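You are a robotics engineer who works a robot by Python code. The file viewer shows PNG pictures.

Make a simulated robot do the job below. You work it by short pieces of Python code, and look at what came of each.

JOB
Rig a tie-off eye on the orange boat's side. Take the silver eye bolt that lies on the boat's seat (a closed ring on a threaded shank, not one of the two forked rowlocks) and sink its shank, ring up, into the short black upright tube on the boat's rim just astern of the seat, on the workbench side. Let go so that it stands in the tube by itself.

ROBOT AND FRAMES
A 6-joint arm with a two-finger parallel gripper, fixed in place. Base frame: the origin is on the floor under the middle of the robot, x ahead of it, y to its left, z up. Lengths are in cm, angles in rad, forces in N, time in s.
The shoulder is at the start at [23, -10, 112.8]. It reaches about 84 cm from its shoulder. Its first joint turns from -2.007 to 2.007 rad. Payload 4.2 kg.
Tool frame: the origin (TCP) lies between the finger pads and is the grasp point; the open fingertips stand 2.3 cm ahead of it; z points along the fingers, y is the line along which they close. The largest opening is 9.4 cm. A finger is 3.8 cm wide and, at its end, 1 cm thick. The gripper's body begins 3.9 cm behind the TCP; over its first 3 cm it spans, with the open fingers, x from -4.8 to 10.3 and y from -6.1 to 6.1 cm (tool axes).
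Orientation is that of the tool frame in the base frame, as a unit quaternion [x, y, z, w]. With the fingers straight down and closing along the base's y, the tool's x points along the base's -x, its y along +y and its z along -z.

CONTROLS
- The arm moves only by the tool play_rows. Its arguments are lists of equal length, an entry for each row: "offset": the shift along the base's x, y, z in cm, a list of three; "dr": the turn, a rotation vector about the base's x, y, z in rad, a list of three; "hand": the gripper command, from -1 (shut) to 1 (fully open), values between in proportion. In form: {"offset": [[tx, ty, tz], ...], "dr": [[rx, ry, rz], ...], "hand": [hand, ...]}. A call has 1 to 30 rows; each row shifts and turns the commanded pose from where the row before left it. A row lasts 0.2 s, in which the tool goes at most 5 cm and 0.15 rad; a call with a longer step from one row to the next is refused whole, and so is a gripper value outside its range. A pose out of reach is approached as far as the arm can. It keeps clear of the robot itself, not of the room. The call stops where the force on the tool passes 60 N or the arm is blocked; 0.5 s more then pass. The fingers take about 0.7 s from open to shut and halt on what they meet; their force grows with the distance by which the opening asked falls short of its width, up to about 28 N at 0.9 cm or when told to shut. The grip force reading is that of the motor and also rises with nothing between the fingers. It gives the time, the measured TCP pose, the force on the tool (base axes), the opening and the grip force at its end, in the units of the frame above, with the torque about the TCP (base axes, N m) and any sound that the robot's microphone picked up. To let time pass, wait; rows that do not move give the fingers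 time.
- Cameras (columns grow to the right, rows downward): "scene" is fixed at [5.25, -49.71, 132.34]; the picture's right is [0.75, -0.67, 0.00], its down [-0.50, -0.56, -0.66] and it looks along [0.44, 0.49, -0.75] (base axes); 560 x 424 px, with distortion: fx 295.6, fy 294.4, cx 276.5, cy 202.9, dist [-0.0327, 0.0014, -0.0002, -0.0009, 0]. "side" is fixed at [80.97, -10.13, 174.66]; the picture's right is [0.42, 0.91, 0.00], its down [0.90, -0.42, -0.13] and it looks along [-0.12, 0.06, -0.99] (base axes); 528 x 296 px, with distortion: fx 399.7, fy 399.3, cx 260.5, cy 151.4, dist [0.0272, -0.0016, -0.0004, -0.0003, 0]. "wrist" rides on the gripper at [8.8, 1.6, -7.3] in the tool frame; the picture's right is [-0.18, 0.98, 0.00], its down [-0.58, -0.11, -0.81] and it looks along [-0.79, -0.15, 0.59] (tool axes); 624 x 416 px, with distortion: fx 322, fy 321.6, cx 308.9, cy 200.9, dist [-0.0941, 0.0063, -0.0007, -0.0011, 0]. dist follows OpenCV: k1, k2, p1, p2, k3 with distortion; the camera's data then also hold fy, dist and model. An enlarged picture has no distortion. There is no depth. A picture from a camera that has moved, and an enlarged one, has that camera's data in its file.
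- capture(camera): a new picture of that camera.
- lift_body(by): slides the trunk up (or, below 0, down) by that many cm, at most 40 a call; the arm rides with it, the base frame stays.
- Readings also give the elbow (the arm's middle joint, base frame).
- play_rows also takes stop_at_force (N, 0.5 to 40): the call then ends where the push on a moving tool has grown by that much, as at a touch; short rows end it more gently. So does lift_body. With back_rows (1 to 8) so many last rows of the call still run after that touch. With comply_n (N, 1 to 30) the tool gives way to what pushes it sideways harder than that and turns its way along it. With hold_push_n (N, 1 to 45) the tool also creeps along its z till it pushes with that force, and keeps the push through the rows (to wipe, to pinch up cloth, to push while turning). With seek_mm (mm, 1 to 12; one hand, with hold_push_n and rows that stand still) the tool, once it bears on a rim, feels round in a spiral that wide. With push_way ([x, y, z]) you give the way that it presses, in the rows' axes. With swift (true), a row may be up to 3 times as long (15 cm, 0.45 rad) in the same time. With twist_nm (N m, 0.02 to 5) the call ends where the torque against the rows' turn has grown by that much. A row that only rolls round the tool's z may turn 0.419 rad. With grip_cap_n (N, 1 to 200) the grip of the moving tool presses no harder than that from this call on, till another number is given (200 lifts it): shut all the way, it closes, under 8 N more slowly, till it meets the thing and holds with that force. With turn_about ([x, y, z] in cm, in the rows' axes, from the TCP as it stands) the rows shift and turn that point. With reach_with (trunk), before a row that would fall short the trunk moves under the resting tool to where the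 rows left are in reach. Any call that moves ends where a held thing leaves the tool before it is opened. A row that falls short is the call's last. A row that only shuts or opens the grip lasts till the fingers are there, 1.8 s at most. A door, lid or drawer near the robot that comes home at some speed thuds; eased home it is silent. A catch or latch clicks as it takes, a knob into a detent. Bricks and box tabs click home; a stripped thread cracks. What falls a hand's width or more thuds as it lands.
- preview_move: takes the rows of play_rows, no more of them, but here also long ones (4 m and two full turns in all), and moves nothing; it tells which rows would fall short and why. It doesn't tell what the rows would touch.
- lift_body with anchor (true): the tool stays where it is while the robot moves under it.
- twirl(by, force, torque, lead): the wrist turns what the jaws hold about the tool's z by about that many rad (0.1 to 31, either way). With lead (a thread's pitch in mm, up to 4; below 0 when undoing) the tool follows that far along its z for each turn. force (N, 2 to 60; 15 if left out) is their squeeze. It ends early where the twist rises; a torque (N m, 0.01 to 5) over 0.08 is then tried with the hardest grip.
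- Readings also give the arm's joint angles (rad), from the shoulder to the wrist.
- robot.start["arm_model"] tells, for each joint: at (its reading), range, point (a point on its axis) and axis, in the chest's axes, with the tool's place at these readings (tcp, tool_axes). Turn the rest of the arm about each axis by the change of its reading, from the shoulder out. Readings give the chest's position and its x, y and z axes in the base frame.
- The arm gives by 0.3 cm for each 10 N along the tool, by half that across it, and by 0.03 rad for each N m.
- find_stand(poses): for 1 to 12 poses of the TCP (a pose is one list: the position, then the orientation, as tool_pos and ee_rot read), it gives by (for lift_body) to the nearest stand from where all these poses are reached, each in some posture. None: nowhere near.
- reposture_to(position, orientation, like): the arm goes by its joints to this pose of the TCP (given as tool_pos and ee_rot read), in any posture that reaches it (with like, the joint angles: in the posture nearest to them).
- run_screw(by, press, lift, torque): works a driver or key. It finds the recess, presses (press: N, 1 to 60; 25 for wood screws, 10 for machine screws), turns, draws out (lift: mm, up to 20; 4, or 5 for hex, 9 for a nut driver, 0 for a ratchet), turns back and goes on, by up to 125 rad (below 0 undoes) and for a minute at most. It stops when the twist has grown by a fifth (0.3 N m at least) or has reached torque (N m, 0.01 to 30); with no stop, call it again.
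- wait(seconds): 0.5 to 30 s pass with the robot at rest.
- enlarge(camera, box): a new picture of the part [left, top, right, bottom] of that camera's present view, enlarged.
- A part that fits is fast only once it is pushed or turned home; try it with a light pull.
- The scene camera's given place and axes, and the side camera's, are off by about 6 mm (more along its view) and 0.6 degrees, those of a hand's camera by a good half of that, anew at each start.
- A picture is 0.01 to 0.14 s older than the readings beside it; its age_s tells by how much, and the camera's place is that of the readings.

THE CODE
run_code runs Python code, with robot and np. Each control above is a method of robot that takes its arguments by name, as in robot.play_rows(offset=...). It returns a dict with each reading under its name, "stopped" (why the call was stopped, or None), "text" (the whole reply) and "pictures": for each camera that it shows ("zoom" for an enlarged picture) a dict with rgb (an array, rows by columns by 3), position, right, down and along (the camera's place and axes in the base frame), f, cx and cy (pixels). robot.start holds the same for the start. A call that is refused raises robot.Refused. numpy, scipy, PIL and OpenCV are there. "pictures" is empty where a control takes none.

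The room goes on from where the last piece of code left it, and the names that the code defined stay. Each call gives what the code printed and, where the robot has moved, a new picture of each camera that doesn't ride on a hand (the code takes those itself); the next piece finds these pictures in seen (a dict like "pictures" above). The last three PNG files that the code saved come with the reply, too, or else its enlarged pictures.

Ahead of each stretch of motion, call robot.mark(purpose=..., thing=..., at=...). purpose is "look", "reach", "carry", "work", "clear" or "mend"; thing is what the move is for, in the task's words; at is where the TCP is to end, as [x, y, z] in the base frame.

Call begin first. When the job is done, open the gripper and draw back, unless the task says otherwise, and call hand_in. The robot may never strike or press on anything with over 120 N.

Request:
begin()

```text
The code runs in /workdir/runs/start0.
t: 0.0
tool_pos: [40.51, -44.79, 103.98]
ee_rot: [0.0, 1.0, 0.0, 0.0]
force: [0.5, 0.0, -0.2]
torque: [0.0, -0.02, -0.01]
finger_gap: 9.41
grasp_force: 0.0
joint angles: [1.107, 0.394, 0.0, 2.079, 0.0, 0.668, -1.107]
elbow: [30.56, -25.0, 143.55]
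trunk travel left (down, up): [-72.3, 26.7]
chest position: [22.98, -0.05, 112.66]
chest axes: [[1.0, 0.0002, 0.0], [-0.0002, 1.0, 0.0001], [0.0, -0.0001, 1.0]]
at 0 s; pictures: scene, side
```

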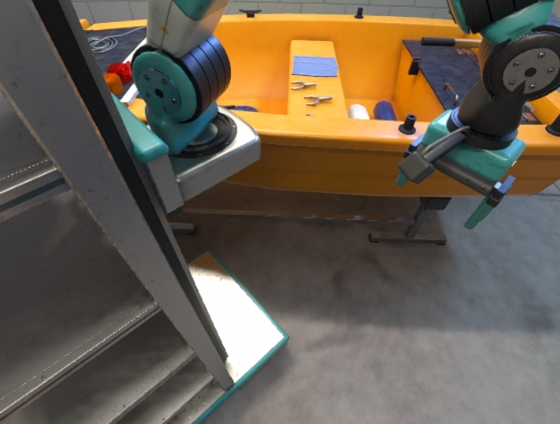

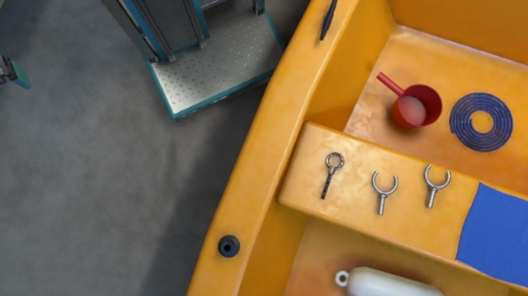

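```python
from PIL import Image
import json
print({k:v for k,v in robot.start.items() if k not in ('pictures',)})
for c,p in robot.start['pictures'].items():
    print(c,{k:v for k,v in p.items() if k!='rgb'})
def sv(r,name,cam=None):
    p=r['pictures']; cam=cam or list(p)[0]
    Image.fromarray(np.asarray(p[cam]['rgb']).astype('uint8')).save(name)
    print(name,p[cam]['rgb'].shape,{k:v for k,v in p[cam].items() if k!='rgb'})
    return p[cam]
z1=sv(robot.enlarge(camera='side',box=[300,140,370,210]),'z1.png')
z2=sv(robot.enlarge(camera='side',box=[195,215,265,280]),'z2.png')
z3=sv(robot.enlarge(camera='scene',box=[270,40,450,160]),'z3.png')
```

```text
{'stopped': None, 'text': 't: 0.0\ntool_pos: [40.51, -44.79, 103.98]\nee_rot: [0.0, 1.0, 0.0, 0.0]\nforce: [0.5, 0.0, -0.2]\ntorque: [0.0, -0.02, -0.01]\nfinger_gap: 9.41\ngrasp_force: 0.0\njoint angles: [1.107, 0.394, 0.0, 2.079, 0.0, 0.668, -1.107]\nelbow: [30.56, -25.0, 143.55]\ntrunk travel left (down, up): [-72.3, 26.7]\nchest position: [22.98, -0.05, 112.66]\nchest axes: [[1.0, 0.0002, 0.0], [-0.0002, 1.0, 0.0001], [0.0, -0.0001, 1.0]]', 't': 0.0, 'tool_pos': [40.51, -44.79, 103.98], 'ee_rot': [0.0, 1.0, 0.0, 0.0], 'force': [0.5, 0.0, -0.2], 'torque': [0.0, -0.02, -0.01], 'finger_gap': 9.41, 'grasp_force': 0.0, 'joint angles': [1.107, 0.394, 0.0, 2.079, 0.0, 0.668, -1.107], 'elbow': [30.56, -25.0, 143.55], 'trunk travel left (down, up)': [-72.3, 26.7], 'chest position': [22.98, -0.05, 112.66], 'chest axes': [[1.0, 0.0002, 0.0], [-0.0002, 1.0, 0.0001], [0.0, -0.0001, 1.0]], 'arm_model': {'at': [1.10567, 0.39427, 0.0, 2.07939, 0.0, 0.66794, -1.10584], 'range': [[-1.95477, 1.95477], [-0.31416, 2.70526], [0.0, 0.0], [0.03491, 2.56563], [-1.46608, 1.46608], [-2.00713, 2.00713], [-3.00197, 3.00197]], 'point': [[0.0, -9.99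, -9.99], [0.0, -9.99, 0.01], [1.8, -13.59, 9.7], [7.53, -25.01, 30.9], [15.32, -40.53, 14.78], [17.44, -44.74, 8.81], [17.44, -44.74, 1.81]], 'axis': [[0.0, -0.0001, -1.0], [0.8938, 0.4485, 0.0], [0.0, 0.0, 0.0], [0.8938, 0.4485, 0.0], [-0.3521, 0.7017, -0.6194], [0.8938, 0.4485, 0.0], [0.0001, -0.0001, -1.0]], 'slides': [False, False, False, False, False, False, False], 'tcp': [17.44, -44.74, -8.89], 'tool_axes': [[-1.0, -0.0002, -0.0001], [-0.0002, 1.0, -0.0001], [0.0001, -0.0001, -1.0]]}}
scene {'position': array([  5.25, -49.71, 132.34]), 'right': array([ 0.7458, -0.6662,  0.    ]), 'down': array([-0.5002, -0.56  , -0.6605]), 'along': array([ 0.44  ,  0.4926, -0.7508]), 'f': 295.6, 'cx': 276.5, 'cy': 202.9, 'fy': 294.4, 'dist': array([-0.0327,  0.0014, -0.0002, -0.0009,  0.    ]), 'model': 'radial', 'age_s': 0.049}
wrist {'position': array([ 31.69, -43.22, 111.14]), 'right': array([0.1835, 0.983 , 0.0012]), 'down': array([ 0.582 , -0.1096,  0.8058]), 'along': array([ 0.7923, -0.1472, -0.5921]), 'f': 322.0, 'cx': 308.9, 'cy': 200.9, 'fy': 321.6, 'dist': array([-0.0941,  0.0063, -0.0007, -0.0011,  0.    ]), 'model': 'radial', 'age_s': 0.039}
side {'position': array([ 80.97, -10.13, 174.66]), 'right': array([0.4242, 0.9056, 0.    ]), 'down': array([ 0.8974, -0.4203, -0.1342]), 'along': array([-0.1215,  0.0569, -0.991 ]), 'f': 399.7, 'cx': 260.5, 'cy': 151.4, 'fy': 399.3, 'dist': array([ 0.0272, -0.0016, -0.0004, -0.0003,  0.    ]), 'model': 'radial', 'age_s': 0.033}
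z1.png (296, 528, 3) {'position': array([ 80.97, -10.13, 174.66]), 'right': array([0.4242, 0.9056, 0.    ]), 'down': array([ 0.8974, -0.4203, -0.1342]), 'along': array([-0.1215,  0.0569, -0.991 ]), 'f': 1689.9, 'cx': -50.6, 'cy': 48.2, 'age_s': 0.033}
z2.png (296, 528, 3) {'position': array([ 80.97, -10.13, 174.66]), 'right': array([0.4242, 0.9056, 0.    ]), 'down': array([ 0.8974, -0.4203, -0.1342]), 'along': array([-0.1215,  0.0569, -0.991 ]), 'f': 1824.8, 'cx': 402.8, 'cy': -290.3, 'age_s': 0.033}
z3.png (420, 560, 3) {'position': array([  5.25, -49.71, 132.34]), 'right': array([ 0.7458, -0.6662,  0.    ]), 'down': array([-0.5002, -0.56  , -0.6605]), 'along': array([ 0.44  ,  0.4926, -0.7508]), 'f': 899.0, 'cx': 19.5, 'cy': 529.9, 'age_s': 0.049}
at 0 s; pictures: z1.png, z2.png, z3.png
```

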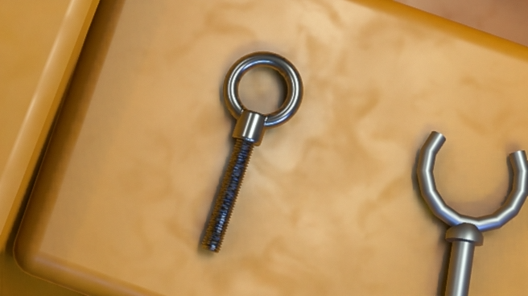

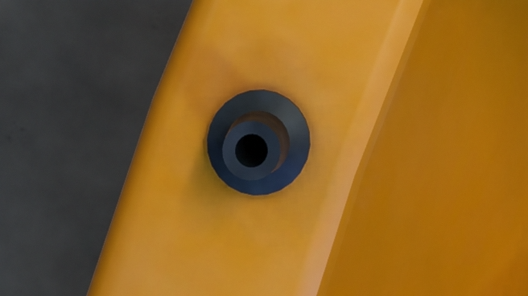

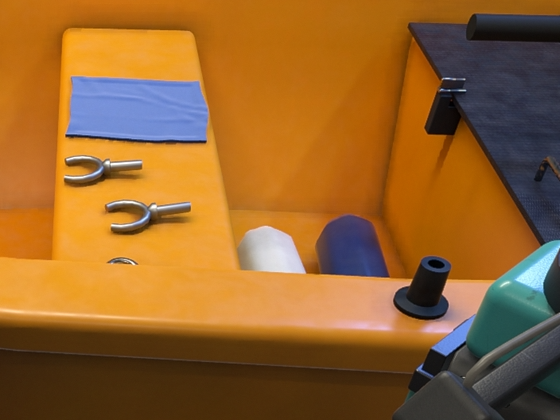

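```python
w0=sv(robot.capture(camera='wrist'),'w0.png')
a=sv(robot.enlarge(camera='scene',box=[200,0,560,140]),'a.png')
b=sv(robot.enlarge(camera='scene',box=[0,0,280,140]),'b.png')
```

```text
w0.png (416, 624, 3) {'position': array([ 31.69, -43.22, 111.14]), 'right': array([0.1835, 0.983 , 0.0012]), 'down': array([ 0.582 , -0.1096,  0.8058]), 'along': array([ 0.7923, -0.1472, -0.5921]), 'f': 322.0, 'cx': 308.9, 'cy': 200.9, 'fy': 321.6, 'dist': array([-0.0941,  0.0063, -0.0007, -0.0011,  0.    ]), 'model': 'radial', 'age_s': 0.039}
a.png (420, 560, 3) {'position': array([  5.25, -49.71, 132.34]), 'right': array([ 0.7458, -0.6662,  0.    ]), 'down': array([-0.5002, -0.56  , -0.6605]), 'along': array([ 0.44  ,  0.4926, -0.7508]), 'f': 440.0, 'cx': 115.5, 'cy': 352.8, 'age_s': 0.049}
b.png (420, 560, 3) {'position': array([  5.25, -49.71, 132.34]), 'right': array([ 0.7458, -0.6662,  0.    ]), 'down': array([-0.5002, -0.56  , -0.6605]), 'along': array([ 0.44  ,  0.4926, -0.7508]), 'f': 566.4, 'cx': 552.8, 'cy': 454.1, 'age_s': 0.049}
at 0 s; pictures: w0.png, a.png, b.png
```

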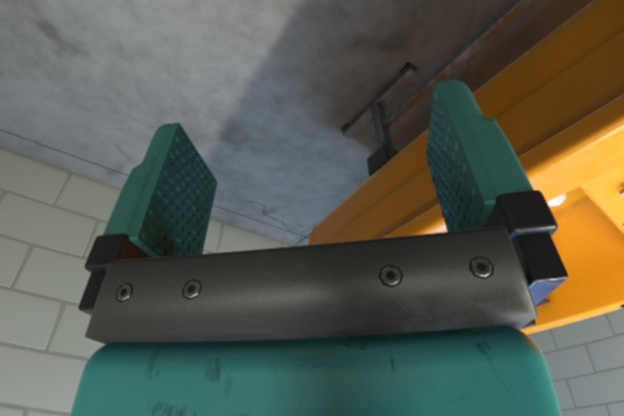

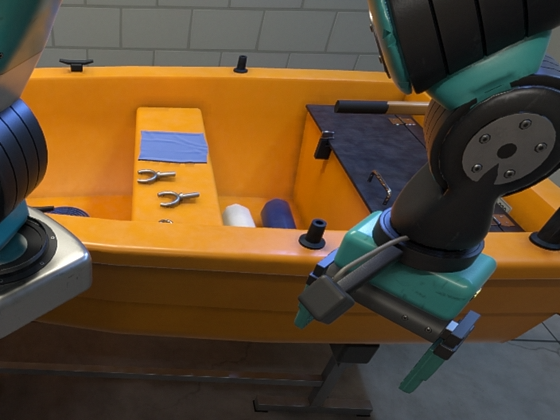

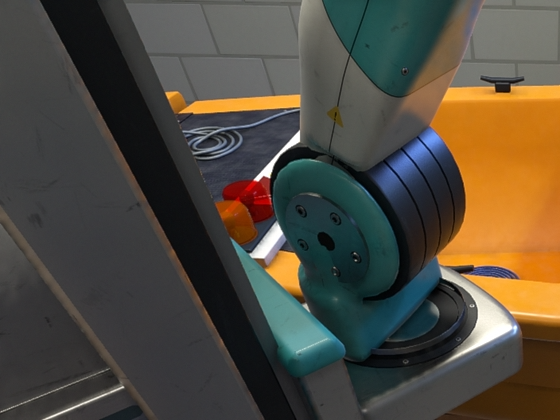

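```python
import cv2
def ray(p,u,v):
    if 'dist' in p:
        K=np.array([[p['f'],0,p['cx']],[0,p.get('fy',p['f']),p['cy']],[0,0,1]])
        x,y=cv2.undistortPoints(np.array([[[u,v]]],float),K,np.array(p['dist'])).ravel()
    else:
        x=(u-p['cx'])/p['f']; y=(v-p['cy'])/p.get('fy',p['f'])
    d=np.array(p['right'])*x+np.array(p['down'])*y+np.array(p['along'])
    return np.array(p['position'],float),d/np.linalg.norm(d)
def tri(*rs):
    A=np.zeros((3,3));b=np.zeros(3)
    for o,d in rs:
        M=np.eye(3)-np.outer(d,d);A+=M;b+=M@o
    x=np.linalg.solve(A,b)
    return x.round(2),[round(float(np.linalg.norm(np.cross(x-o,d))),2) for o,d in rs]
def onz(p,u,v,z):
    o,d=ray(p,u,v); return o+d*(z-o[2])/d[2]
def proj(p,X):
    X=np.array(X,float)-p['position']
    c=np.array([X@p['right'],X@p['down'],X@p['along']])
    if 'dist' in p:
        K=np.array([[p['f'],0,p['cx']],[0,p.get('fy',p['f']),p['cy']],[0,0,1]])
        return cv2.projectPoints(c.reshape(1,1,3),np.zeros(3),np.zeros(3),K,np.array(p['dist']))[0].ravel()
    return np.array([p['cx']+p['f']*c[0]/c[2],p['cy']+p['f']*c[1]/c[2]])
print('top',tri(ray(z2,251.5,150.5),ray(z3,436,264)))
print('base',tri(ray(z2,258.5,142),ray(z3,421,302)))
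s1=sv(robot.enlarge(camera='side',box=[310,140,470,230]),'s1.png')
s2=sv(robot.enlarge(camera='scene',box=[275,70,350,126]),'s2.png')
s3=sv(robot.enlarge(camera='scene',box=[378,102,438,147]),'s3.png')
```

```text
top (array([ 86.01, -20.11,  84.52]), [0.61, 0.61])
base (array([ 86.02, -20.11,  80.22]), [0.62, 0.62])
s1.png (296, 528, 3) {'position': array([ 80.97, -10.13, 174.66]), 'right': array([0.4242, 0.9056, 0.    ]), 'down': array([ 0.8974, -0.4203, -0.1342]), 'along': array([-0.1215,  0.0569, -0.991 ]), 'f': 1314.8, 'cx': -159.7, 'cy': 37.5, 'age_s': 0.033}
s2.png (420, 560, 3) {'position': array([  5.25, -49.71, 132.34]), 'right': array([ 0.7458, -0.6662,  0.    ]), 'down': array([-0.5002, -0.56  , -0.6605]), 'along': array([ 0.44  ,  0.4926, -0.7508]), 'f': 2167.5, 'cx': 13.3, 'cy': 987.4, 'age_s': 0.049}
s3.png (420, 560, 3) {'position': array([  5.25, -49.71, 132.34]), 'right': array([ 0.7458, -0.6662,  0.    ]), 'down': array([-0.5002, -0.56  , -0.6605]), 'along': array([ 0.44  ,  0.4926, -0.7508]), 'f': 2676.1, 'cx': -925.1, 'cy': 930.8, 'age_s': 0.049}
at 0 s; pictures: s1.png, s2.png, s3.png
```

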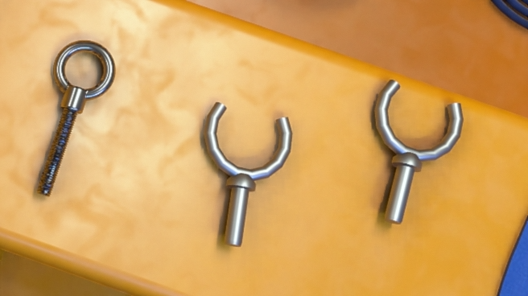

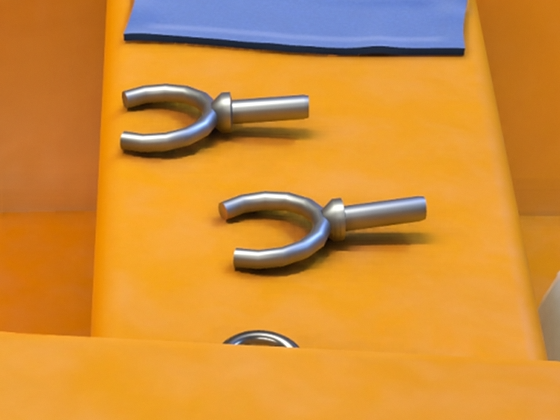

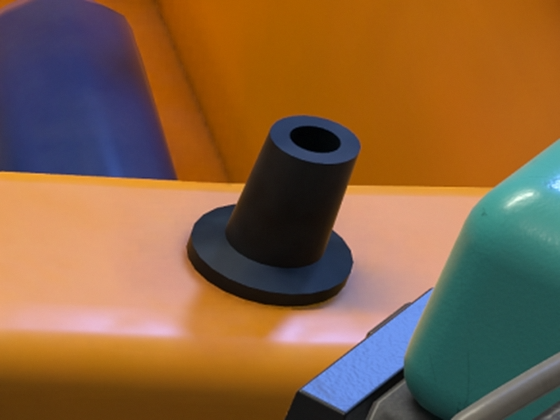

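```python
print('rl1 tip',tri(ray(s1,233.5,245),ray(s2,426,208)))
print('rl1 prongs',tri(ray(s1,220,104),ray(s2,235,260)),tri(ray(s1,282,118),ray(s2,222,210)))
print('rl2 tip',tri(ray(s1,393.5,221),ray(s2,308,107)))
print('rl2 prongs',tri(ray(s1,394,82),ray(s2,123,142)),tri(ray(s1,454,103),ray(s2,125,99)))
for z in (70,71,72):
    rc=onz(z1,263.5,89.5,z); tip=onz(z1,212.5,250,z); col=onz(z1,246,141,z)
    print(z,rc,tip,col,np.linalg.norm(rc-tip),np.linalg.norm(col-tip),'ringOD',np.linalg.norm(onz(z1,224,89,z)-onz(z1,303,89,z)),'shank',np.linalg.norm(onz(z1,205,247,z)-onz(z1,221,252,z)))
print('tube OD',np.linalg.norm(onz(z2,222,150,84.5)-onz(z2,281,150,84.5)),'ID',np.linalg.norm(onz(z2,235,150,84.5)-onz(z2,268,150,84.5)), onz(z2,251.5,150.5,84.5))
S=robot.start['pictures']['side']
for uv in [(305,122),(277,200),(528,200),(528,290)]: print('seat',onz(S,*uv,70))
for uv in [(305,110),(270,200),(240,280),(265,95),(225,190),(190,290)]: print('rim',onz(S,*uv,79.7))
s4=sv(robot.enlarge(camera='side',box=[180,80,440,290]),'s4.png')
s5=sv(robot.enlarge(camera='side',box=[310,148,356,202]),'s5.png')
```

```text
rl1 tip (array([95.68, 16.96, 71.53]), [0.52, 0.52])
rl1 prongs (array([85.51, 21.41, 70.38]), [0.56, 0.56]) (array([88.56, 25.35, 70.51]), [0.6, 0.6])
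rl2 tip (array([99.31, 29.12, 71.47]), [0.55, 0.55])
rl2 prongs (array([89.85, 34.74, 70.41]), [0.52, 0.52]) (array([93.33, 38.22, 70.53]), [0.53, 0.53])
70 [78.78870205 12.49621056 70.        ] [86.34388966  5.22067674 70.        ] [81.20409014 10.07766217 70.        ] 10.488767906180499 7.071622623511089 ringOD 4.921165146258921 shank 1.024286013764552
71 [78.8095438  12.28002281 71.        ] [86.29254349  5.07400489 71.        ] [81.20185347  9.88458304 71.        ] 10.388550364558286 7.004055046370723 ringOD 4.874144649925467 shank 1.0144992182957473
72 [78.83038556 12.06383505 72.        ] [86.24119733  4.92733303 72.        ] [81.19961679  9.6915039  72.        ] 10.288332822936084 6.936487469230352 ringOD 4.8271241535920195 shank 1.0047124228269426
tube OD 2.8485628544395363 ID 1.5932639694322788 [ 86.26505317 -20.67645758  84.5       ]
seat [66.00058826  9.98958268 70.        ]
seat [81.51061339 -5.64841486 70.        ]
seat [108.75419992  52.79691017  70.        ]
seat [128.00261977  41.42802352  70.        ]
rim [64.7131903   9.42481909 79.7       ]
rim [80.76058291 -7.55845106 79.7       ]
rim [ 94.29531481 -21.55532206  79.7       ]
rim [57.19328828  2.21979415 79.7       ]
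rim [ 74.11842866 -16.19352895  79.7       ]
rim [ 91.43526262 -32.78717609  79.7       ]
s4.png (296, 528, 3) {'position': array([ 80.97, -10.13, 174.66]), 'right': array([0.4242, 0.9056, 0.    ]), 'down': array([ 0.8974, -0.4203, -0.1342]), 'along': array([-0.1215,  0.0569, -0.991 ]), 'f': 564.6, 'cx': 194.5, 'cy': 100.8, 'age_s': 0.033}
s5.png (296, 528, 3) {'position': array([ 80.97, -10.13, 174.66]), 'right': array([0.4242, 0.9056, 0.    ]), 'down': array([ 0.8974, -0.4203, -0.1342]), 'along': array([-0.1215,  0.0569, -0.991 ]), 'f': 2191.4, 'cx': -133.3, 'cy': 18.4, 'age_s': 0.033}
at 0 s; pictures: s4.png, s5.png
```

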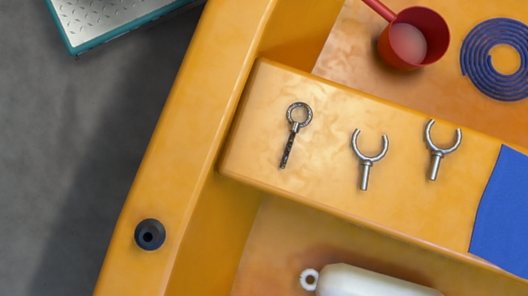

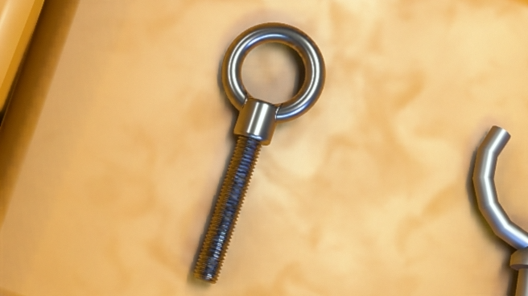

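```python
g1=sv(robot.enlarge(camera='scene',box=[380,90,560,240]),'g1.png')
g2=sv(robot.enlarge(camera='wrist',box=[70,100,280,280]),'g2.png')
g3=sv(robot.enlarge(camera='wrist',box=[380,65,590,245]),'g3.png')
```

```text
g1.png (420, 560, 3) {'position': array([  5.25, -49.71, 132.34]), 'right': array([ 0.7458, -0.6662,  0.    ]), 'down': array([-0.5002, -0.56  , -0.6605]), 'along': array([ 0.44  ,  0.4926, -0.7508]), 'f': 794.3, 'cx': -256.2, 'cy': 316.2, 'age_s': 0.049}
g2.png (414, 624, 3) {'position': array([ 31.69, -43.22, 111.14]), 'right': array([0.1835, 0.983 , 0.0012]), 'down': array([ 0.582 , -0.1096,  0.8058]), 'along': array([ 0.7923, -0.1472, -0.5921]), 'f': 693.3, 'cx': 617.5, 'cy': 231.8, 'age_s': 0.039}
g3.png (414, 624, 3) {'position': array([ 31.69, -43.22, 111.14]), 'right': array([0.1835, 0.983 , 0.0012]), 'down': array([ 0.582 , -0.1096,  0.8058]), 'along': array([ 0.7923, -0.1472, -0.5921]), 'f': 666.7, 'cx': -87.1, 'cy': 313.4, 'age_s': 0.039}
at 0 s; pictures: g1.png, g2.png, g3.png
```

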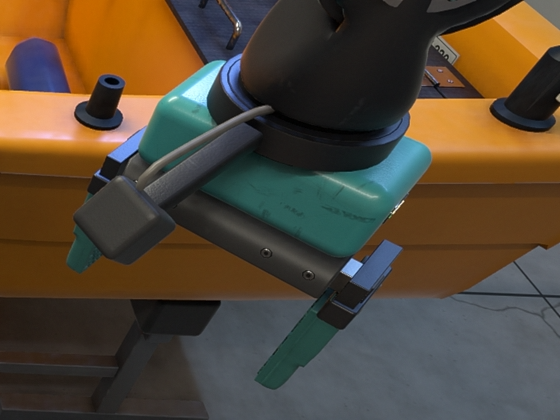

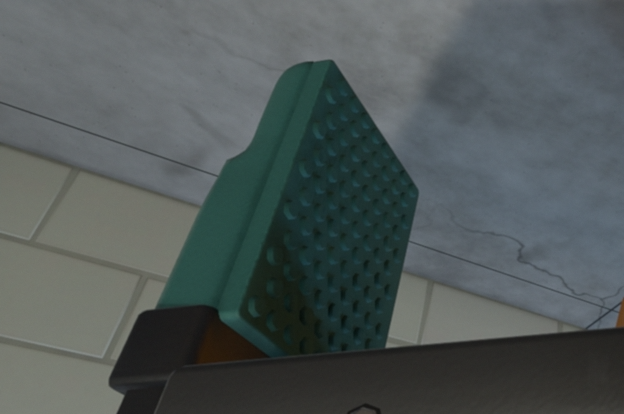

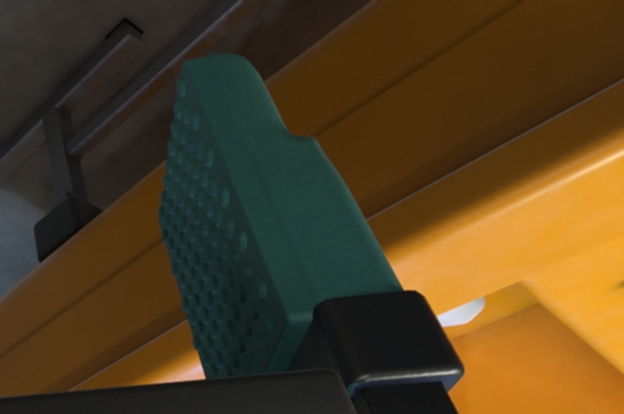

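```python
from scipy.spatial.transform import Rotation as Rot, Slerp
from scipy.optimize import least_squares
P0=np.array(robot.start['tool_pos']);R0=Rot.from_quat(robot.start['ee_rot']).as_matrix()
def onplane(r,p0,n):
    o,d=r; return o+d*((np.array(p0)-o)@n)/(d@n)
for nm,p,uvs,y in (('L',g2,[(331,60),(419,192),(238,316)],-4.7),('R',g3,[(183,61),(159,218),(288,319)],4.7)):
    for uv in uvs:
        X=onplane(ray(p,*uv),P0+R0[:,1]*y,R0[:,1]); print(nm,(R0.T@(X-P0)).round(2))
am=robot.start['arm_model']
q_at=np.array(am['at']);rng=np.array(am['range'])
chest0=np.array(robot.start['chest position'])
def fk(q,chest=chest0,pts=False):
    R=np.eye(3);t=np.zeros(3);out=[]
    for i in range(7):
        ax=np.array(am['axis'][i]);pt=np.array(am['point'][i])
        out.append(R@pt+t+chest)
        if np.linalg.norm(ax)<.5: continue
        Ri=Rot.from_rotvec(ax/np.linalg.norm(ax)*(q[i]-q_at[i])).as_matrix()
        t=R@(pt-Ri@pt)+t;R=R@Ri
    P=R@np.array(am['tcp'])+t+chest;RR=R@np.array(am['tool_axes']).T
    return (P,RR,out) if pts else (P,RR)
idx=[0,1,3,4,5,6]
def ik(P,R,q0,chest=chest0):
    def f(x):
        q=np.zeros(7);q[idx]=x
        p,r=fk(q,chest)
        return np.r_[(p-P)/20,Rot.from_matrix(r@R.T).as_rotvec()]
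    s=least_squares(f,np.clip(np.array(q0)[idx],rng[idx,0]+1e-3,rng[idx,1]-1e-3),bounds=(rng[idx,0],rng[idx,1]))
    q=np.zeros(7);q[idx]=s.x
    return q,np.linalg.norm(s.fun)
up=np.array([0,0,1.])
rc=onz(s5,274,72,70.8);tip=onz(s5,205.5,280,70.8);cb=onz(s5,252,139,70.8);ct=onz(s5,263,102,70.8)
d=(tip-rc)/np.linalg.norm(tip-rc);print(rc,ct,cb,tip,d,np.degrees(np.arctan2(d[1],d[0])))
print('collar w',np.linalg.norm(onz(s5,234,133,70.8)-onz(s5,270,145,70.8)),'shank w',np.linalg.norm(onz(s5,194,270,70.8)-onz(s5,219,278,70.8)))
def Rgrasp(th,d):
    z=-up*np.cos(th)+d*np.sin(th);x=-(d*np.cos(th)+up*np.sin(th));return np.c_[x,np.cross(z,x),z]
def Rins(th,psi):
    h=np.array([np.cos(psi),np.sin(psi),0]);z=h*np.cos(th)-up*np.sin(th);x=up*np.cos(th)+h*np.sin(th);return np.c_[x,np.cross(z,x),z]
for dz in (0,-10,-20):
  ch=chest0+[0,0,dz]
  for th in (15,25):
    q,e=ik(np.array([82.5,9,73]),Rgrasp(np.radians(th),d),[-.3,1.3,0,1,0,.8,1.],ch);print(dz,th,'grasp',q.round(2),round(e,3))
    for psi in (-40,0,20,40,60,80):
        best=min((ik(np.array([86,-20,89.]),Rins(np.radians(th),np.radians(psi)),q0,ch) for q0 in ([.3,.8,0,1.4,-1,-1,2.5],[.3,.8,0,1.4,1,1,1.5],[.3,.8,0,1.4,1,-1,-2.5],[.3,.8,0,1.4,-1,1,1.5],[.3,.8,0,1.4,1,-1,2.5],[.3,.8,0,1.4,-1,-1,-2.5])),key=lambda a:a[1])
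        print('   psi',psi,best[0].round(2),round(best[1],3))
```

```text
L [ 2.   -4.7   2.28]
L [-1.67 -4.7   2.32]
L [ 1.98 -4.7  -2.72]
R [1.9  4.7  2.43]
R [-1.69  4.7   2.41]
R [ 1.86  4.7  -2.64]
[78.80698101 12.32175081 70.8       ] [79.86987872 11.20645595 70.8       ] [81.22708396  9.94691894 70.8       ] [86.25169175  5.0037675  70.8       ] [ 0.71315052 -0.70101093  0.        ] -44.50816777344242
collar w 1.789006287712821 shank w 1.2277048516537235
0 15 grasp [-0.42  1.63  0.    0.65  0.33  0.74  0.95] 0.0
   psi -40 [-0.15  1.33  0.    1.39  0.97 -0.5  -2.25] 0.0
   psi 0 [ 0.29  1.22  0.    1.61 -0.48 -0.93  2.67] 0.0
   psi 20 [ 0.45  1.32  0.    1.41 -0.94 -0.54  2.26] 0.0
   psi 40 [ 0.53  1.46  0.    1.05 -1.15 -0.11  2.27] 0.0
   psi 60 [ 0.55  1.75  0.    0.32 -1.4   0.23  2.61] 0.086
   psi 80 [ 0.54  1.68  0.    0.41 -1.47  0.37  2.5 ] 0.332
0 25 grasp [-0.48  1.64  0.    0.67  0.52  0.62  0.91] 0.0
   psi -40 [-0.11  1.24  0.    1.44  0.79 -0.38 -2.37] 0.0
   psi 0 [ 0.26  1.15  0.    1.62 -0.31 -0.72  2.82] 0.0
   psi 20 [ 0.42  1.23  0.    1.46 -0.76 -0.42  2.39] 0.0
   psi 40 [ 0.5   1.36  0.    1.14 -1.   -0.02  2.3 ] 0.0
   psi 60 [ 0.53  1.69  0.    0.36 -1.33  0.38  2.61] 0.043
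   psi 80 [ 0.52  1.64  0.    0.41 -1.42  0.51  2.48] 0.275
-10 15 grasp [-0.42  1.33  0.    0.95  0.33  0.73  0.96] 0.0
   psi -40 [-0.14  1.08  0.    1.55  0.92 -0.45 -2.34] 0.0
   psi 0 [ 0.28  0.96  0.    1.74 -0.4  -0.82  2.77] 0.0
   psi 20 [ 0.44  1.06  0.    1.57 -0.89 -0.49  2.36] 0.0
   psi 40 [ 0.53  1.21  0.    1.24 -1.15 -0.09  2.33] 0.0
   psi 60 [ 0.55  1.54  0.    0.44 -1.47  0.25  2.71] 0.027
   psi 80 [ 0.53  1.44  0.    0.63 -1.47  0.36  2.53] 0.308
-10 25 grasp [-0.48  1.34  0.    0.98  0.51  0.61  0.92] 0.0
   psi -40 [-0.11  1.    0.    1.56  0.75 -0.29 -2.46] 0.0
   psi 0 [ 0.25  0.9   0.    1.73 -0.28 -0.59  2.88] 0.0
   psi 20 [ 0.41  0.99  0.    1.58 -0.72 -0.33  2.49] 0.0
   psi 40 [ 0.5   1.13  0.    1.28 -1.    0.04  2.38] 0.0
   psi 60 [ 0.54  1.52  0.    0.38 -1.43  0.42  2.78] 0.001
   psi 80 [ 0.52  1.44  0.    0.54 -1.47  0.5   2.57] 0.25
-20 15 grasp [-0.42  1.13  0.    1.04  0.37  0.84  0.91] 0.0
   psi -40 [-0.14  0.85  0.    1.6   0.86 -0.34 -2.49] 0.0
   psi 0 [ 0.27  0.73  0.    1.79 -0.32 -0.65  2.87] 0.0
   psi 20 [ 0.44  0.83  0.    1.62 -0.83 -0.37  2.51] 0.0
   psi 40 [ 0.53  1.    0.    1.3  -1.14 -0.02  2.47] 0.0
   psi 60 [ 0.55  1.29  0.    0.64 -1.47  0.25  2.76] 0.037
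   psi 80 [ 0.53  1.23  0.    0.75 -1.47  0.35  2.61] 0.334
-20 25 grasp [-0.49  1.13  0.    1.09  0.56  0.7   0.85] 0.0
   psi -40 [-0.11  0.79  0.    1.57  0.72 -0.15 -2.6 ] 0.0
   psi 0 [ 0.25  0.69  0.    1.74 -0.24 -0.4   2.94] 0.0
   psi 20 [ 0.41  0.78  0.    1.59 -0.68 -0.18  2.62] 0.0
   psi 40 [ 0.5   0.94  0.    1.29 -1.02  0.13  2.53] 0.0
   psi 60 [ 0.54  1.31  0.    0.49 -1.47  0.43  2.89] 0.014
   psi 80 [ 0.52  1.22  0.    0.68 -1.47  0.49  2.64] 0.283
at 0 s; pictures: none, as the robot has not moved
```

```python
TH=np.radians(18)
Rg=Rgrasp(TH,d)
def tcp_for(rc,d,seat,th=TH,s=2.65,h=0.15):
    R=Rgrasp(th,d);c=np.array([rc[0],rc[1],seat+h])+d*s
    return c-1.9*R[:,0]-2.3*R[:,2]
Pg=tcp_for(rc,d,70);print(Pg)
cur={'P':P0.copy(),'R':R0.copy(),'hand':1.0}
def rows(poses,hands):
    P,R=cur['P'],cur['R'];o=[];dr=[]
    for p,r in poses:
        o.append((p-P).tolist());dr.append(Rot.from_matrix(r@R.T).as_rotvec().tolist());P,R=p,r
    return dict(offset=o,dr=dr,hand=[float(h) for h in hands])
def line(P,R,n,hand=None,ease=True):
    t=np.arange(1,n+1)/n
    if ease: t=0.5*t+0.5*(3*t**2-2*t**3)
    sl=Slerp([0,1],Rot.from_matrix([cur['R'],R]))
    hand=cur['hand'] if hand is None else hand
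    return [(cur['P']+(np.array(P)-cur['P'])*s,sl(min(s,1)).as_matrix()) for s in t],[cur['hand']+(hand-cur['hand'])*min(s,1) for s in t]
def go(poses,hands,**kw):
    r=robot.play_rows(**rows(poses,hands),**kw)
    cur['P'],cur['R'],cur['hand']=poses[-1][0].copy(),poses[-1][1].copy(),hands[-1]
    cur['mP']=np.array(r['tool_pos']);cur['mR']=Rot.from_quat(r['ee_rot']).as_matrix();cur['q']=np.array(r['joint angles'])
    if r['stopped']: cur['P'],cur['R']=cur['mP'].copy(),cur['mR'].copy()
    print(r['text']);print('err',(cur['mP']-cur['P']).round(2),Rot.from_matrix(cur['mR']@cur['R'].T).as_rotvec().round(4))
    return r
sl=Slerp([0,1],Rot.from_matrix([R0,Rg]))
PA=np.array([66,-11,99.]);RA=sl(0.7).as_matrix()
ps,hs=line(PA,RA,12,hand=0.4)
print(robot.preview_move(**rows(ps+[(Pg+[0,0,12],Rg),(Pg,Rg)],hs+[0,0]))['text'])
def wcam(P,R):
    p=dict(w0)
    p['position']=P+R@(R0.T@(w0['position']-P0))
    for k in('right','down','along'):p[k]=R@R0.T@w0[k]
    return p
T=np.array([86.1,-20.3,84.5])
print(proj(wcam(PA,RA),T),proj(wcam(PA,RA),rc))
for PB in ([77,6,90.],[79,9,85],Pg-Rg[:,2]*6): print(proj(wcam(np.array(PB),Rg),T),proj(wcam(np.array(PB),Rg),rc),proj(wcam(np.array(PB),Rg),tip))
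```

```text
[81.47863421  9.69557577 72.92456228]
every row is in reach
[362.80961153 154.22225077] [ 631.35233518 -167.789122  ]
[241.41211177 228.23976222] [ 386.60628204 -187.66747486] [385.16018338 -19.71240682]
[215.39002853 272.88903829] [ 330.26498865 -120.22072456] [347.24165649  41.84597291]
[199.0368691  328.94187905] [290.6145752  -12.73682401] [324.95374543 124.09153291]
at 0 s; pictures: scene, side
```

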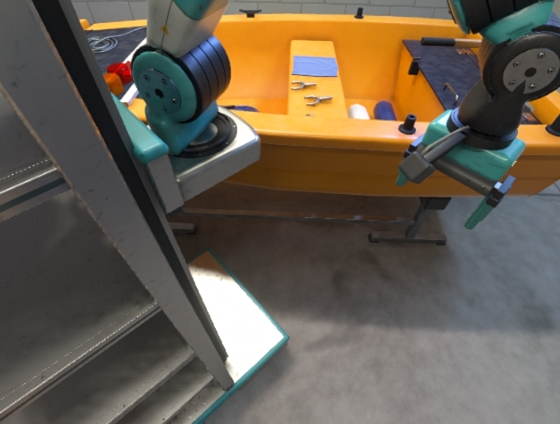

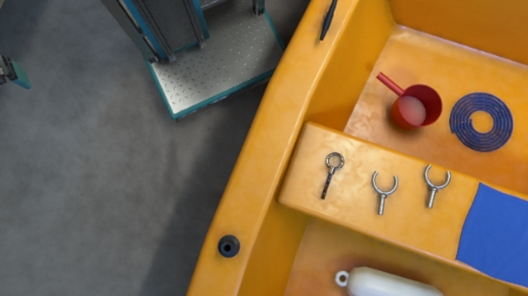

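```python
PA=np.array([67,-7,95.]);RA=sl(0.75).as_matrix()
print(proj(wcam(PA,RA),T))
robot.mark(purpose='reach',thing='silver eye bolt',at=Pg.round(1).tolist())
r=go(*line(PA,RA,13,hand=0.5))
log={}
def snap(name,cam,X=None,half=40,box=None):
    if X is None and box is None: p=sv(robot.capture(camera=cam),name+'.png')
    else:
        if box is None:
            f=robot.capture(camera=cam)['pictures'][cam];u,v=proj(f,X);H,W=f['rgb'].shape[:2]
            hv=half*H/W
            box=[int(max(0,u-half)),int(max(0,v-hv)),int(min(W,u+half)),int(min(H,v+hv))]
        p=sv(robot.enlarge(camera=cam,box=box),name+'.png')
    p=dict(p);p['tP']=cur['mP'].copy();p['tR']=cur['mR'].copy();p['cam']=cam;log[name]=p;return p
wA=snap('wA','wrist');wAz=snap('wAz','wrist',T-[0,0,2],60);sAz=snap('sAz','side',PA,110)
```

```text
[338.74845446 189.19887673]
t: 3.1
tool_pos: [66.81, -6.71, 94.9]
ee_rot: [0.283, 0.952, -0.043, 0.109]
force: [-0.7, 0.6, -0.3]
torque: [-0.01, 0.0, 0.01]
finger_gap: 7.2
grasp_force: 0.1
joint angles: [-0.173, 0.656, 0.0, 2.035, 0.183, 0.288, 0.684]
elbow: [46.87, -6.14, 137.98]
joints allow a turn about the tool's z of: [2.269, -3.665]
trunk travel left (down, up): [-72.3, 26.7]
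chest position: [22.99, -0.04, 112.66]
chest axes: [[1.0, 0.0, -0.0001], [0.0, 1.0, 0.0], [0.0001, 0.0, 1.0]]
err [-0.19  0.29 -0.1 ] [0.0042 0.001  0.0029]
wA.png (416, 624, 3) {'position': array([5.925e+01, 2.000e-02, 9.976e+01]), 'right': array([0.689 , 0.7244, 0.0213]), 'down': array([ 0.2684, -0.2824,  0.921 ]), 'along': array([ 0.6732, -0.6289, -0.3891]), 'f': 322.0, 'cx': 308.9, 'cy': 200.9, 'fy': 321.6, 'dist': array([-0.0941,  0.0063, -0.0007, -0.0011,  0.    ]), 'model': 'radial', 'age_s': 0.03}
wAz.png (414, 624, 3) {'position': array([5.925e+01, 2.000e-02, 9.976e+01]), 'right': array([0.689 , 0.7244, 0.0213]), 'down': array([ 0.2684, -0.2824,  0.921 ]), 'along': array([ 0.6732, -0.6289, -0.3891]), 'f': 1645.8, 'cx': 160.6, 'cy': 340.8, 'age_s': 0.03}
sAz.png (296, 528, 3) {'position': array([ 80.97, -10.13, 174.66]), 'right': array([0.4242, 0.9056, 0.    ]), 'down': array([ 0.8974, -0.4203, -0.1342]), 'along': array([-0.1215,  0.0569, -0.991 ]), 'f': 961.3, 'cx': 300.8, 'cy': 186.2, 'age_s': 0.024}
at 3 s; pictures: scene, side, wA.png, wAz.png, sAz.png
```

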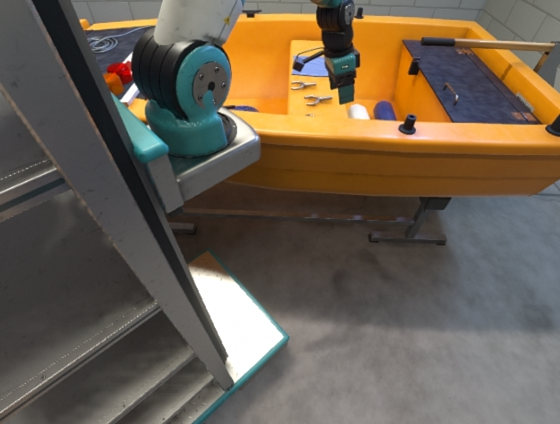

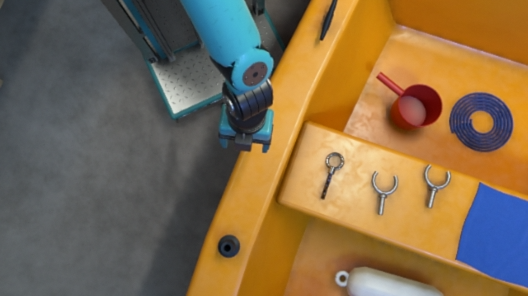

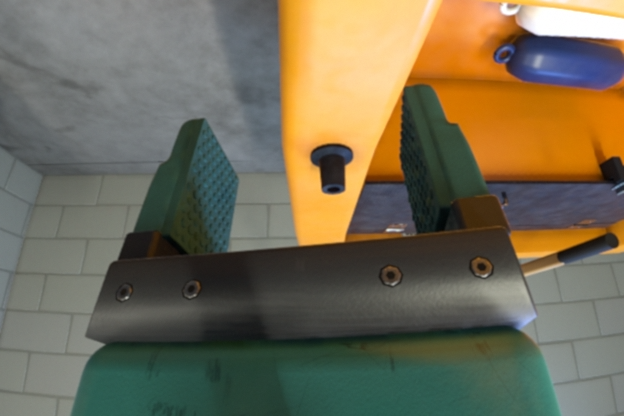

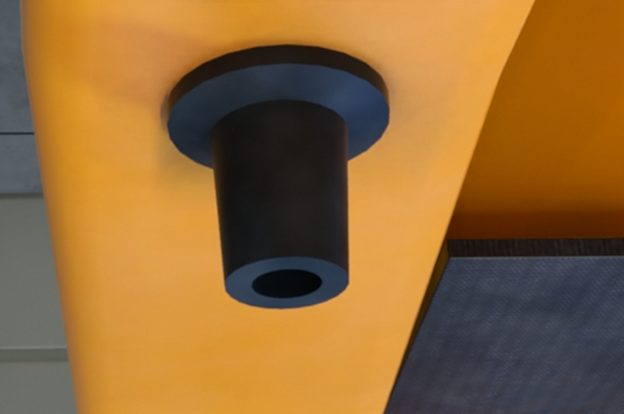

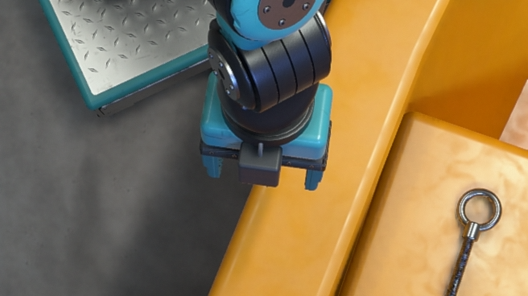

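```python
print('w+side',tri(ray(wAz,287,283.5),ray(z2,251.5,150.5)))
print('w+scene',tri(ray(wAz,287,283.5),ray(s3,315,139)))
print('all',tri(ray(wAz,287,283.5),ray(s3,315,139),ray(z2,251.5,150.5)))
from PIL import ImageDraw
def overlay(name,pts,out=None,k=2):
    p=log[name];im=Image.fromarray(p['rgb'].astype('uint8'));im=im.resize((im.width*k,im.height*k),Image.LANCZOS);D=ImageDraw.Draw(im)
    for X in pts:
        u,v=proj(p,X);u=(u+.5)*k;v=(v+.5)*k;D.line([u-4,v,u+4,v],fill='red');D.line([u,v-4,u,v+4],fill='red')
    im.save(out or name+'.png')
def corners(gap,P=None,R=None):
    P=cur['mP'] if P is None else P;R=cur['mR'] if R is None else R
    return [P+R@np.array([x,y*gap/2,2.3]) for x in(1.85,-1.85) for y in(-1,1)]
sAz2=snap('sAz2','side',cur['mP'],45);cAz=snap('cAz','scene',cur['mP'],45)
overlay('sAz2',corners(7.2));overlay('cAz',corners(7.2))
print([proj(sAz2,c).round(1) for c in corners(7.2)],[proj(cAz,c).round(1) for c in corners(7.2)])
```

```text
w+side (array([ 86.17, -20.89,  84.06]), [0.2, 0.2])
w+scene (array([ 84.7 , -19.95,  84.97]), [0.09, 0.09])
all (array([ 85.75, -20.3 ,  84.54]), [0.42, 0.69, 0.63])
sAz2.png (296, 528, 3) {'position': array([ 80.97, -10.13, 174.66]), 'right': array([0.4242, 0.9056, 0.    ]), 'down': array([ 0.8974, -0.4203, -0.1342]), 'along': array([-0.1215,  0.0569, -0.991 ]), 'f': 2346.1, 'cx': 348.8, 'cy': 250.1, 'age_s': 0.024}
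cAz.png (420, 560, 3) {'position': array([  5.25, -49.71, 132.34]), 'right': array([ 0.7458, -0.6662,  0.    ]), 'down': array([-0.5002, -0.56  , -0.6605]), 'along': array([ 0.44  ,  0.4926, -0.7508]), 'f': 1770.7, 'cx': -117.5, 'cy': 914.1, 'age_s': 0.04}
[array([171.1, 114.3]), array([370.6, 143.2]), array([154.2, 209.4]), array([357. , 238.7])] [array([269.1, 316.7]), array([222.6, 237.1]), array([353.9, 291.5]), array([302.2, 213.1])]
at 3 s; pictures: sAz2.png, cAz.png
```

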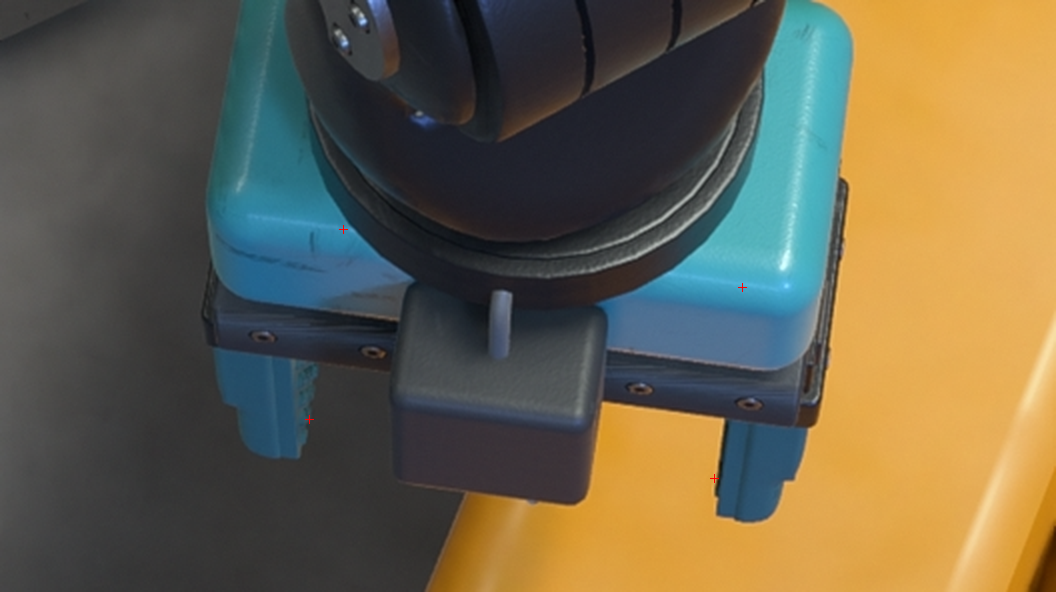

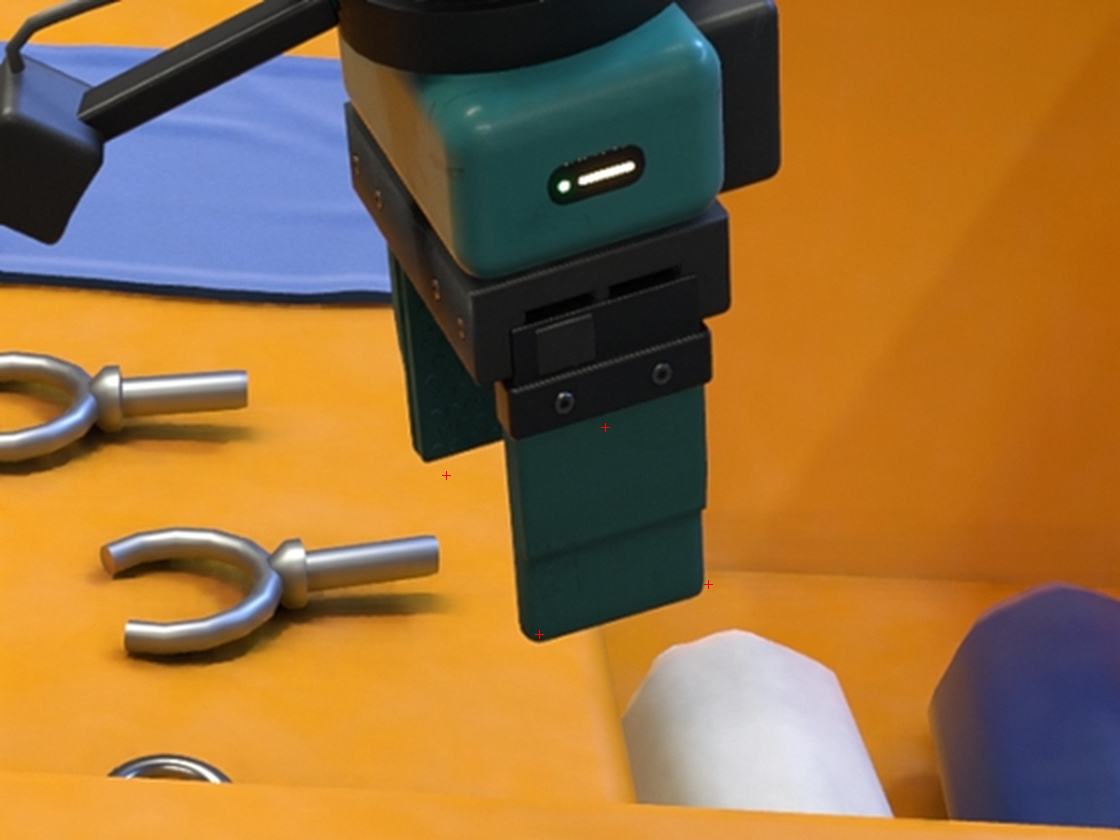

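```python
def fixcam(p,du,dv):
    q=dict(p);Rr=Rot.from_rotvec(-du*p['down']+dv*p['right']).as_matrix()
    for k in('right','down','along'):q[k]=Rr@p[k]
    return q
SD=(-1.6/2346,19.5/2346);SC=(-10/1770,-7/1770)
print([proj(fixcam(sAz2,*SD),c).round(1) for c in corners(7.2)])
print('tube',tri(ray(wAz,287,283.5),ray(fixcam(s3,*SC),315,139),ray(fixcam(z2,*SD),251.5,150.5)))
print('prong',tri(ray(fixcam(s1,*SD),220,104),ray(fixcam(s2,*SC),235,260)))
s5f=fixcam(s5,*SD)
rc=onz(s5f,274,72,70.6);tip=onz(s5f,205.5,280,70.6);d=(tip-rc)/np.linalg.norm(tip-rc)
Rg=Rgrasp(TH,d);Pg=tcp_for(rc,d,69.8);print(rc,tip,Pg)
def bez(ctrl,R,n,hand=None,rs=(0,1)):
    t=np.arange(1,n+1)/n;t=0.5*t+0.5*(3*t**2-2*t**3)
    sl=Slerp([0,1],Rot.from_matrix([cur['R'],R]));hand=cur['hand'] if hand is None else hand
    ps=[];hs=[]
    for s in t:
        c=[cur['P']]+[np.array(x,float) for x in ctrl]
        while len(c)>1:c=[a*(1-s)+b*s for a,b in zip(c[:-1],c[1:])]
        u=float(np.clip((s-rs[0])/(rs[1]-rs[0]),0,1))
        ps.append((c[0],sl(u).as_matrix()));hs.append(cur['hand']+(hand-cur['hand'])*min(s,1))
    return ps,hs
PB=Pg-2.5*d+4.5*up
print(proj(wcam(PB,Rg),rc),proj(wcam(PB,Rg),tip))
robot.mark(purpose='reach',thing='silver eye bolt',at=Pg.round(1).tolist())
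r=go(*bez([[76,12.5,92],PB],Rg,13,hand=0.0,rs=(0,.8)))
wB=snap('wB','wrist');wBz=snap('wBz','wrist',box=[170,0,470,200]);sBz=snap('sBz','side',Pg,60)
```

```text
[array([169.5, 133.9]), array([369. , 162.7]), array([152.6, 228.9]), array([355.4, 258.2])]
tube (array([ 85.48, -20.36,  84.53]), [0.19, 0.08, 0.15])
prong (array([85.19, 21.21, 70.33]), [0.22, 0.22])
[78.04867286 12.82037486 70.6       ] [85.51112189  5.46720737 70.6       ] [80.71715137 10.19097406 72.72456228]
[295.33401173  21.82317977] [327.54218183 144.28588502]
t: 6.2
tool_pos: [78.88, 11.74, 77.18]
ee_rot: [0.373, 0.915, -0.06, 0.144]
force: [0.4, -0.3, 0.2]
torque: [-0.01, 0.02, 0.02]
finger_gap: 4.79
grasp_force: 0.1
joint angles: [-0.504, 1.417, 0.0, 1.004, 0.365, 0.597, 1.056]
elbow: [53.71, 7.25, 114.56]
joints allow a turn about the tool's z of: [1.92, -4.014]
trunk travel left (down, up): [-72.3, 26.7]
chest position: [22.99, -0.04, 112.66]
chest axes: [[1.0, 0.0, -0.0001], [0.0, 1.0, 0.0], [0.0001, 0.0, 1.0]]
err [-0.06 -0.21 -0.04] [-0.001   0.0024  0.0035]
wB.png (416, 624, 3) {'position': array([72.51, 20.44, 81.28]), 'right': array([0.8127, 0.5802, 0.055 ]), 'down': array([ 0.1426, -0.2895,  0.9464]), 'along': array([ 0.5651, -0.7613, -0.318 ]), 'f': 322.0, 'cx': 308.9, 'cy': 200.9, 'fy': 321.6, 'dist': array([-0.0941,  0.0063, -0.0007, -0.0011,  0.    ]), 'model': 'radial', 'age_s': 0.048}
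wBz.png (414, 624, 3) {'position': array([72.51, 20.44, 81.28]), 'right': array([0.8127, 0.5802, 0.055 ]), 'down': array([ 0.1426, -0.2895,  0.9464]), 'along': array([ 0.5651, -0.7613, -0.318 ]), 'f': 621.9, 'cx': 286.9, 'cy': 415.5, 'age_s': 0.048}
sBz.png (296, 528, 3) {'position': array([ 80.97, -10.13, 174.66]), 'right': array([0.4242, 0.9056, 0.    ]), 'down': array([ 0.8974, -0.4203, -0.1342]), 'along': array([-0.1215,  0.0569, -0.991 ]), 'f': 1741.0, 'cx': -46.8, 'cy': 66.9, 'age_s': 0.042}
at 6 s; pictures: scene, side, wB.png, wBz.png, sBz.png
```

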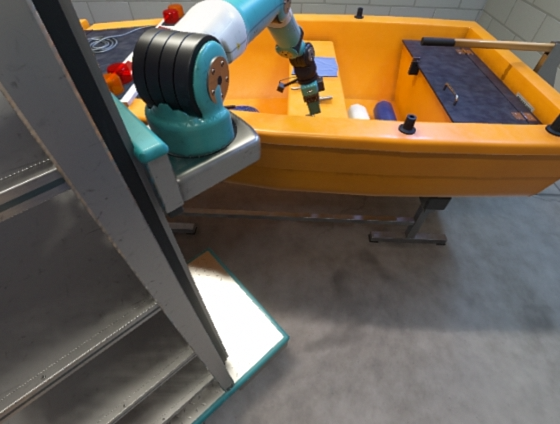

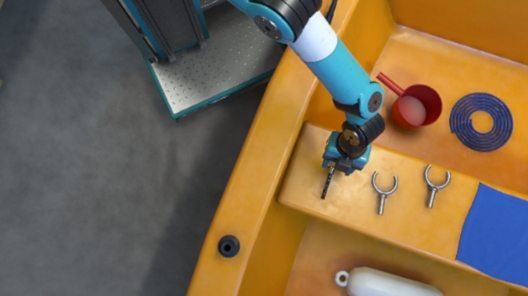

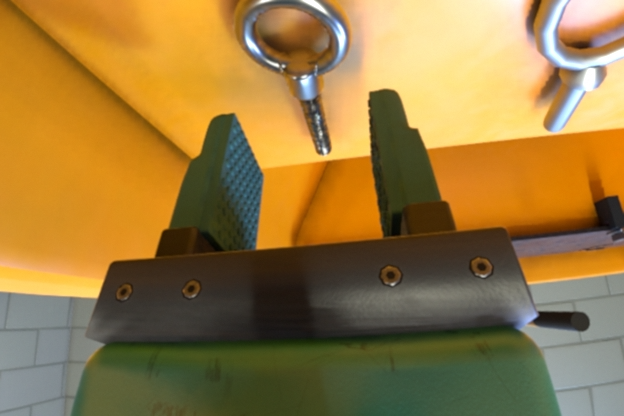

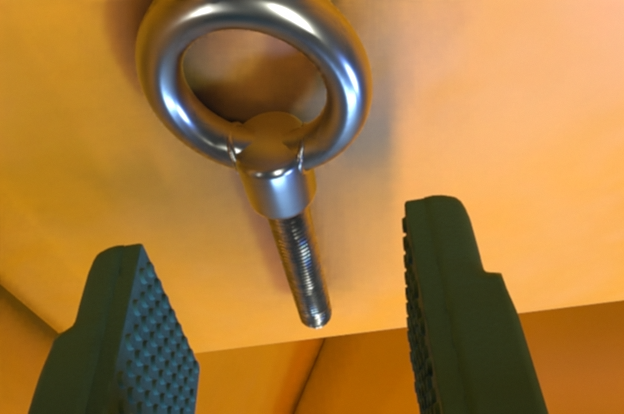

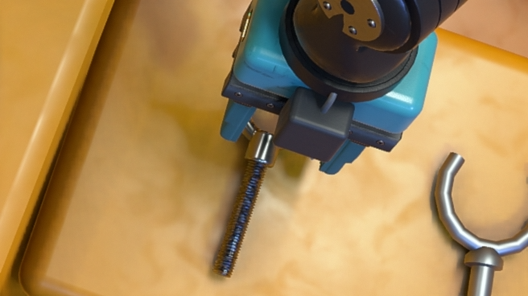

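```python
print('ring',tri(ray(wBz,255,83),ray(s5f,274,72)))
print('ctop',tri(ray(wBz,266,144),ray(s5f,263,102)))
print('tip',tri(ray(wBz,316,315),ray(s5f,205.5,280)))
print([proj(fixcam(sBz,*SD),c).round(1) for c in corners(4.79)])
print([proj(wBz,c).round(1) for c in corners(4.79)])
def boltpts(rc,dv,nv):
    # rc ring centre, dv axis, nv in ring plane
    w=np.cross(dv,nv);pts=[]
    for a in np.linspace(0,2*np.pi,16,endpoint=False):
        for rr in(1.55,2.45):pts.append(rc+rr*(np.cos(a)*dv+np.sin(a)*nv))
    for a in np.linspace(0,2*np.pi,8,endpoint=False):
        for s,rr in((1.54,.9),(3.39,.9),(10.45,.6)):pts.append(rc+s*dv+rr*(np.cos(a)*w+np.sin(a)*nv))
    return pts
rc2=tri(ray(wBz,255,83),ray(s5f,274,72))[0];tp2=tri(ray(wBz,316,315),ray(s5f,205.5,280))[0]
dv=(tp2-rc2)/np.linalg.norm(tp2-rc2);nv=np.cross(up,dv);nv/=np.linalg.norm(nv)
overlay('wBz',boltpts(rc2,dv,nv)+corners(4.79))
log['sBzf']=fixcam(sBz,*SD);overlay('sBzf',boltpts(rc2,dv,nv)+corners(4.79))
```

```text
ring (array([78.02, 12.67, 71.16]), [0.05, 0.05])
ctop (array([79.07, 11.52, 71.26]), [0.07, 0.07])
tip (array([85.4 ,  5.34, 70.96]), [0.12, 0.12])
[array([244.8,  92. ]), array([323.5, 119.1]), array([229.2, 147.1]), array([309.1, 174.8])]
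[array([139.4, 250.7]), array([394.6, 210.6]), array([197.6, 374.5]), array([402.3, 349.1])]
at 6 s; pictures: wBz.png, sBzf.png
```

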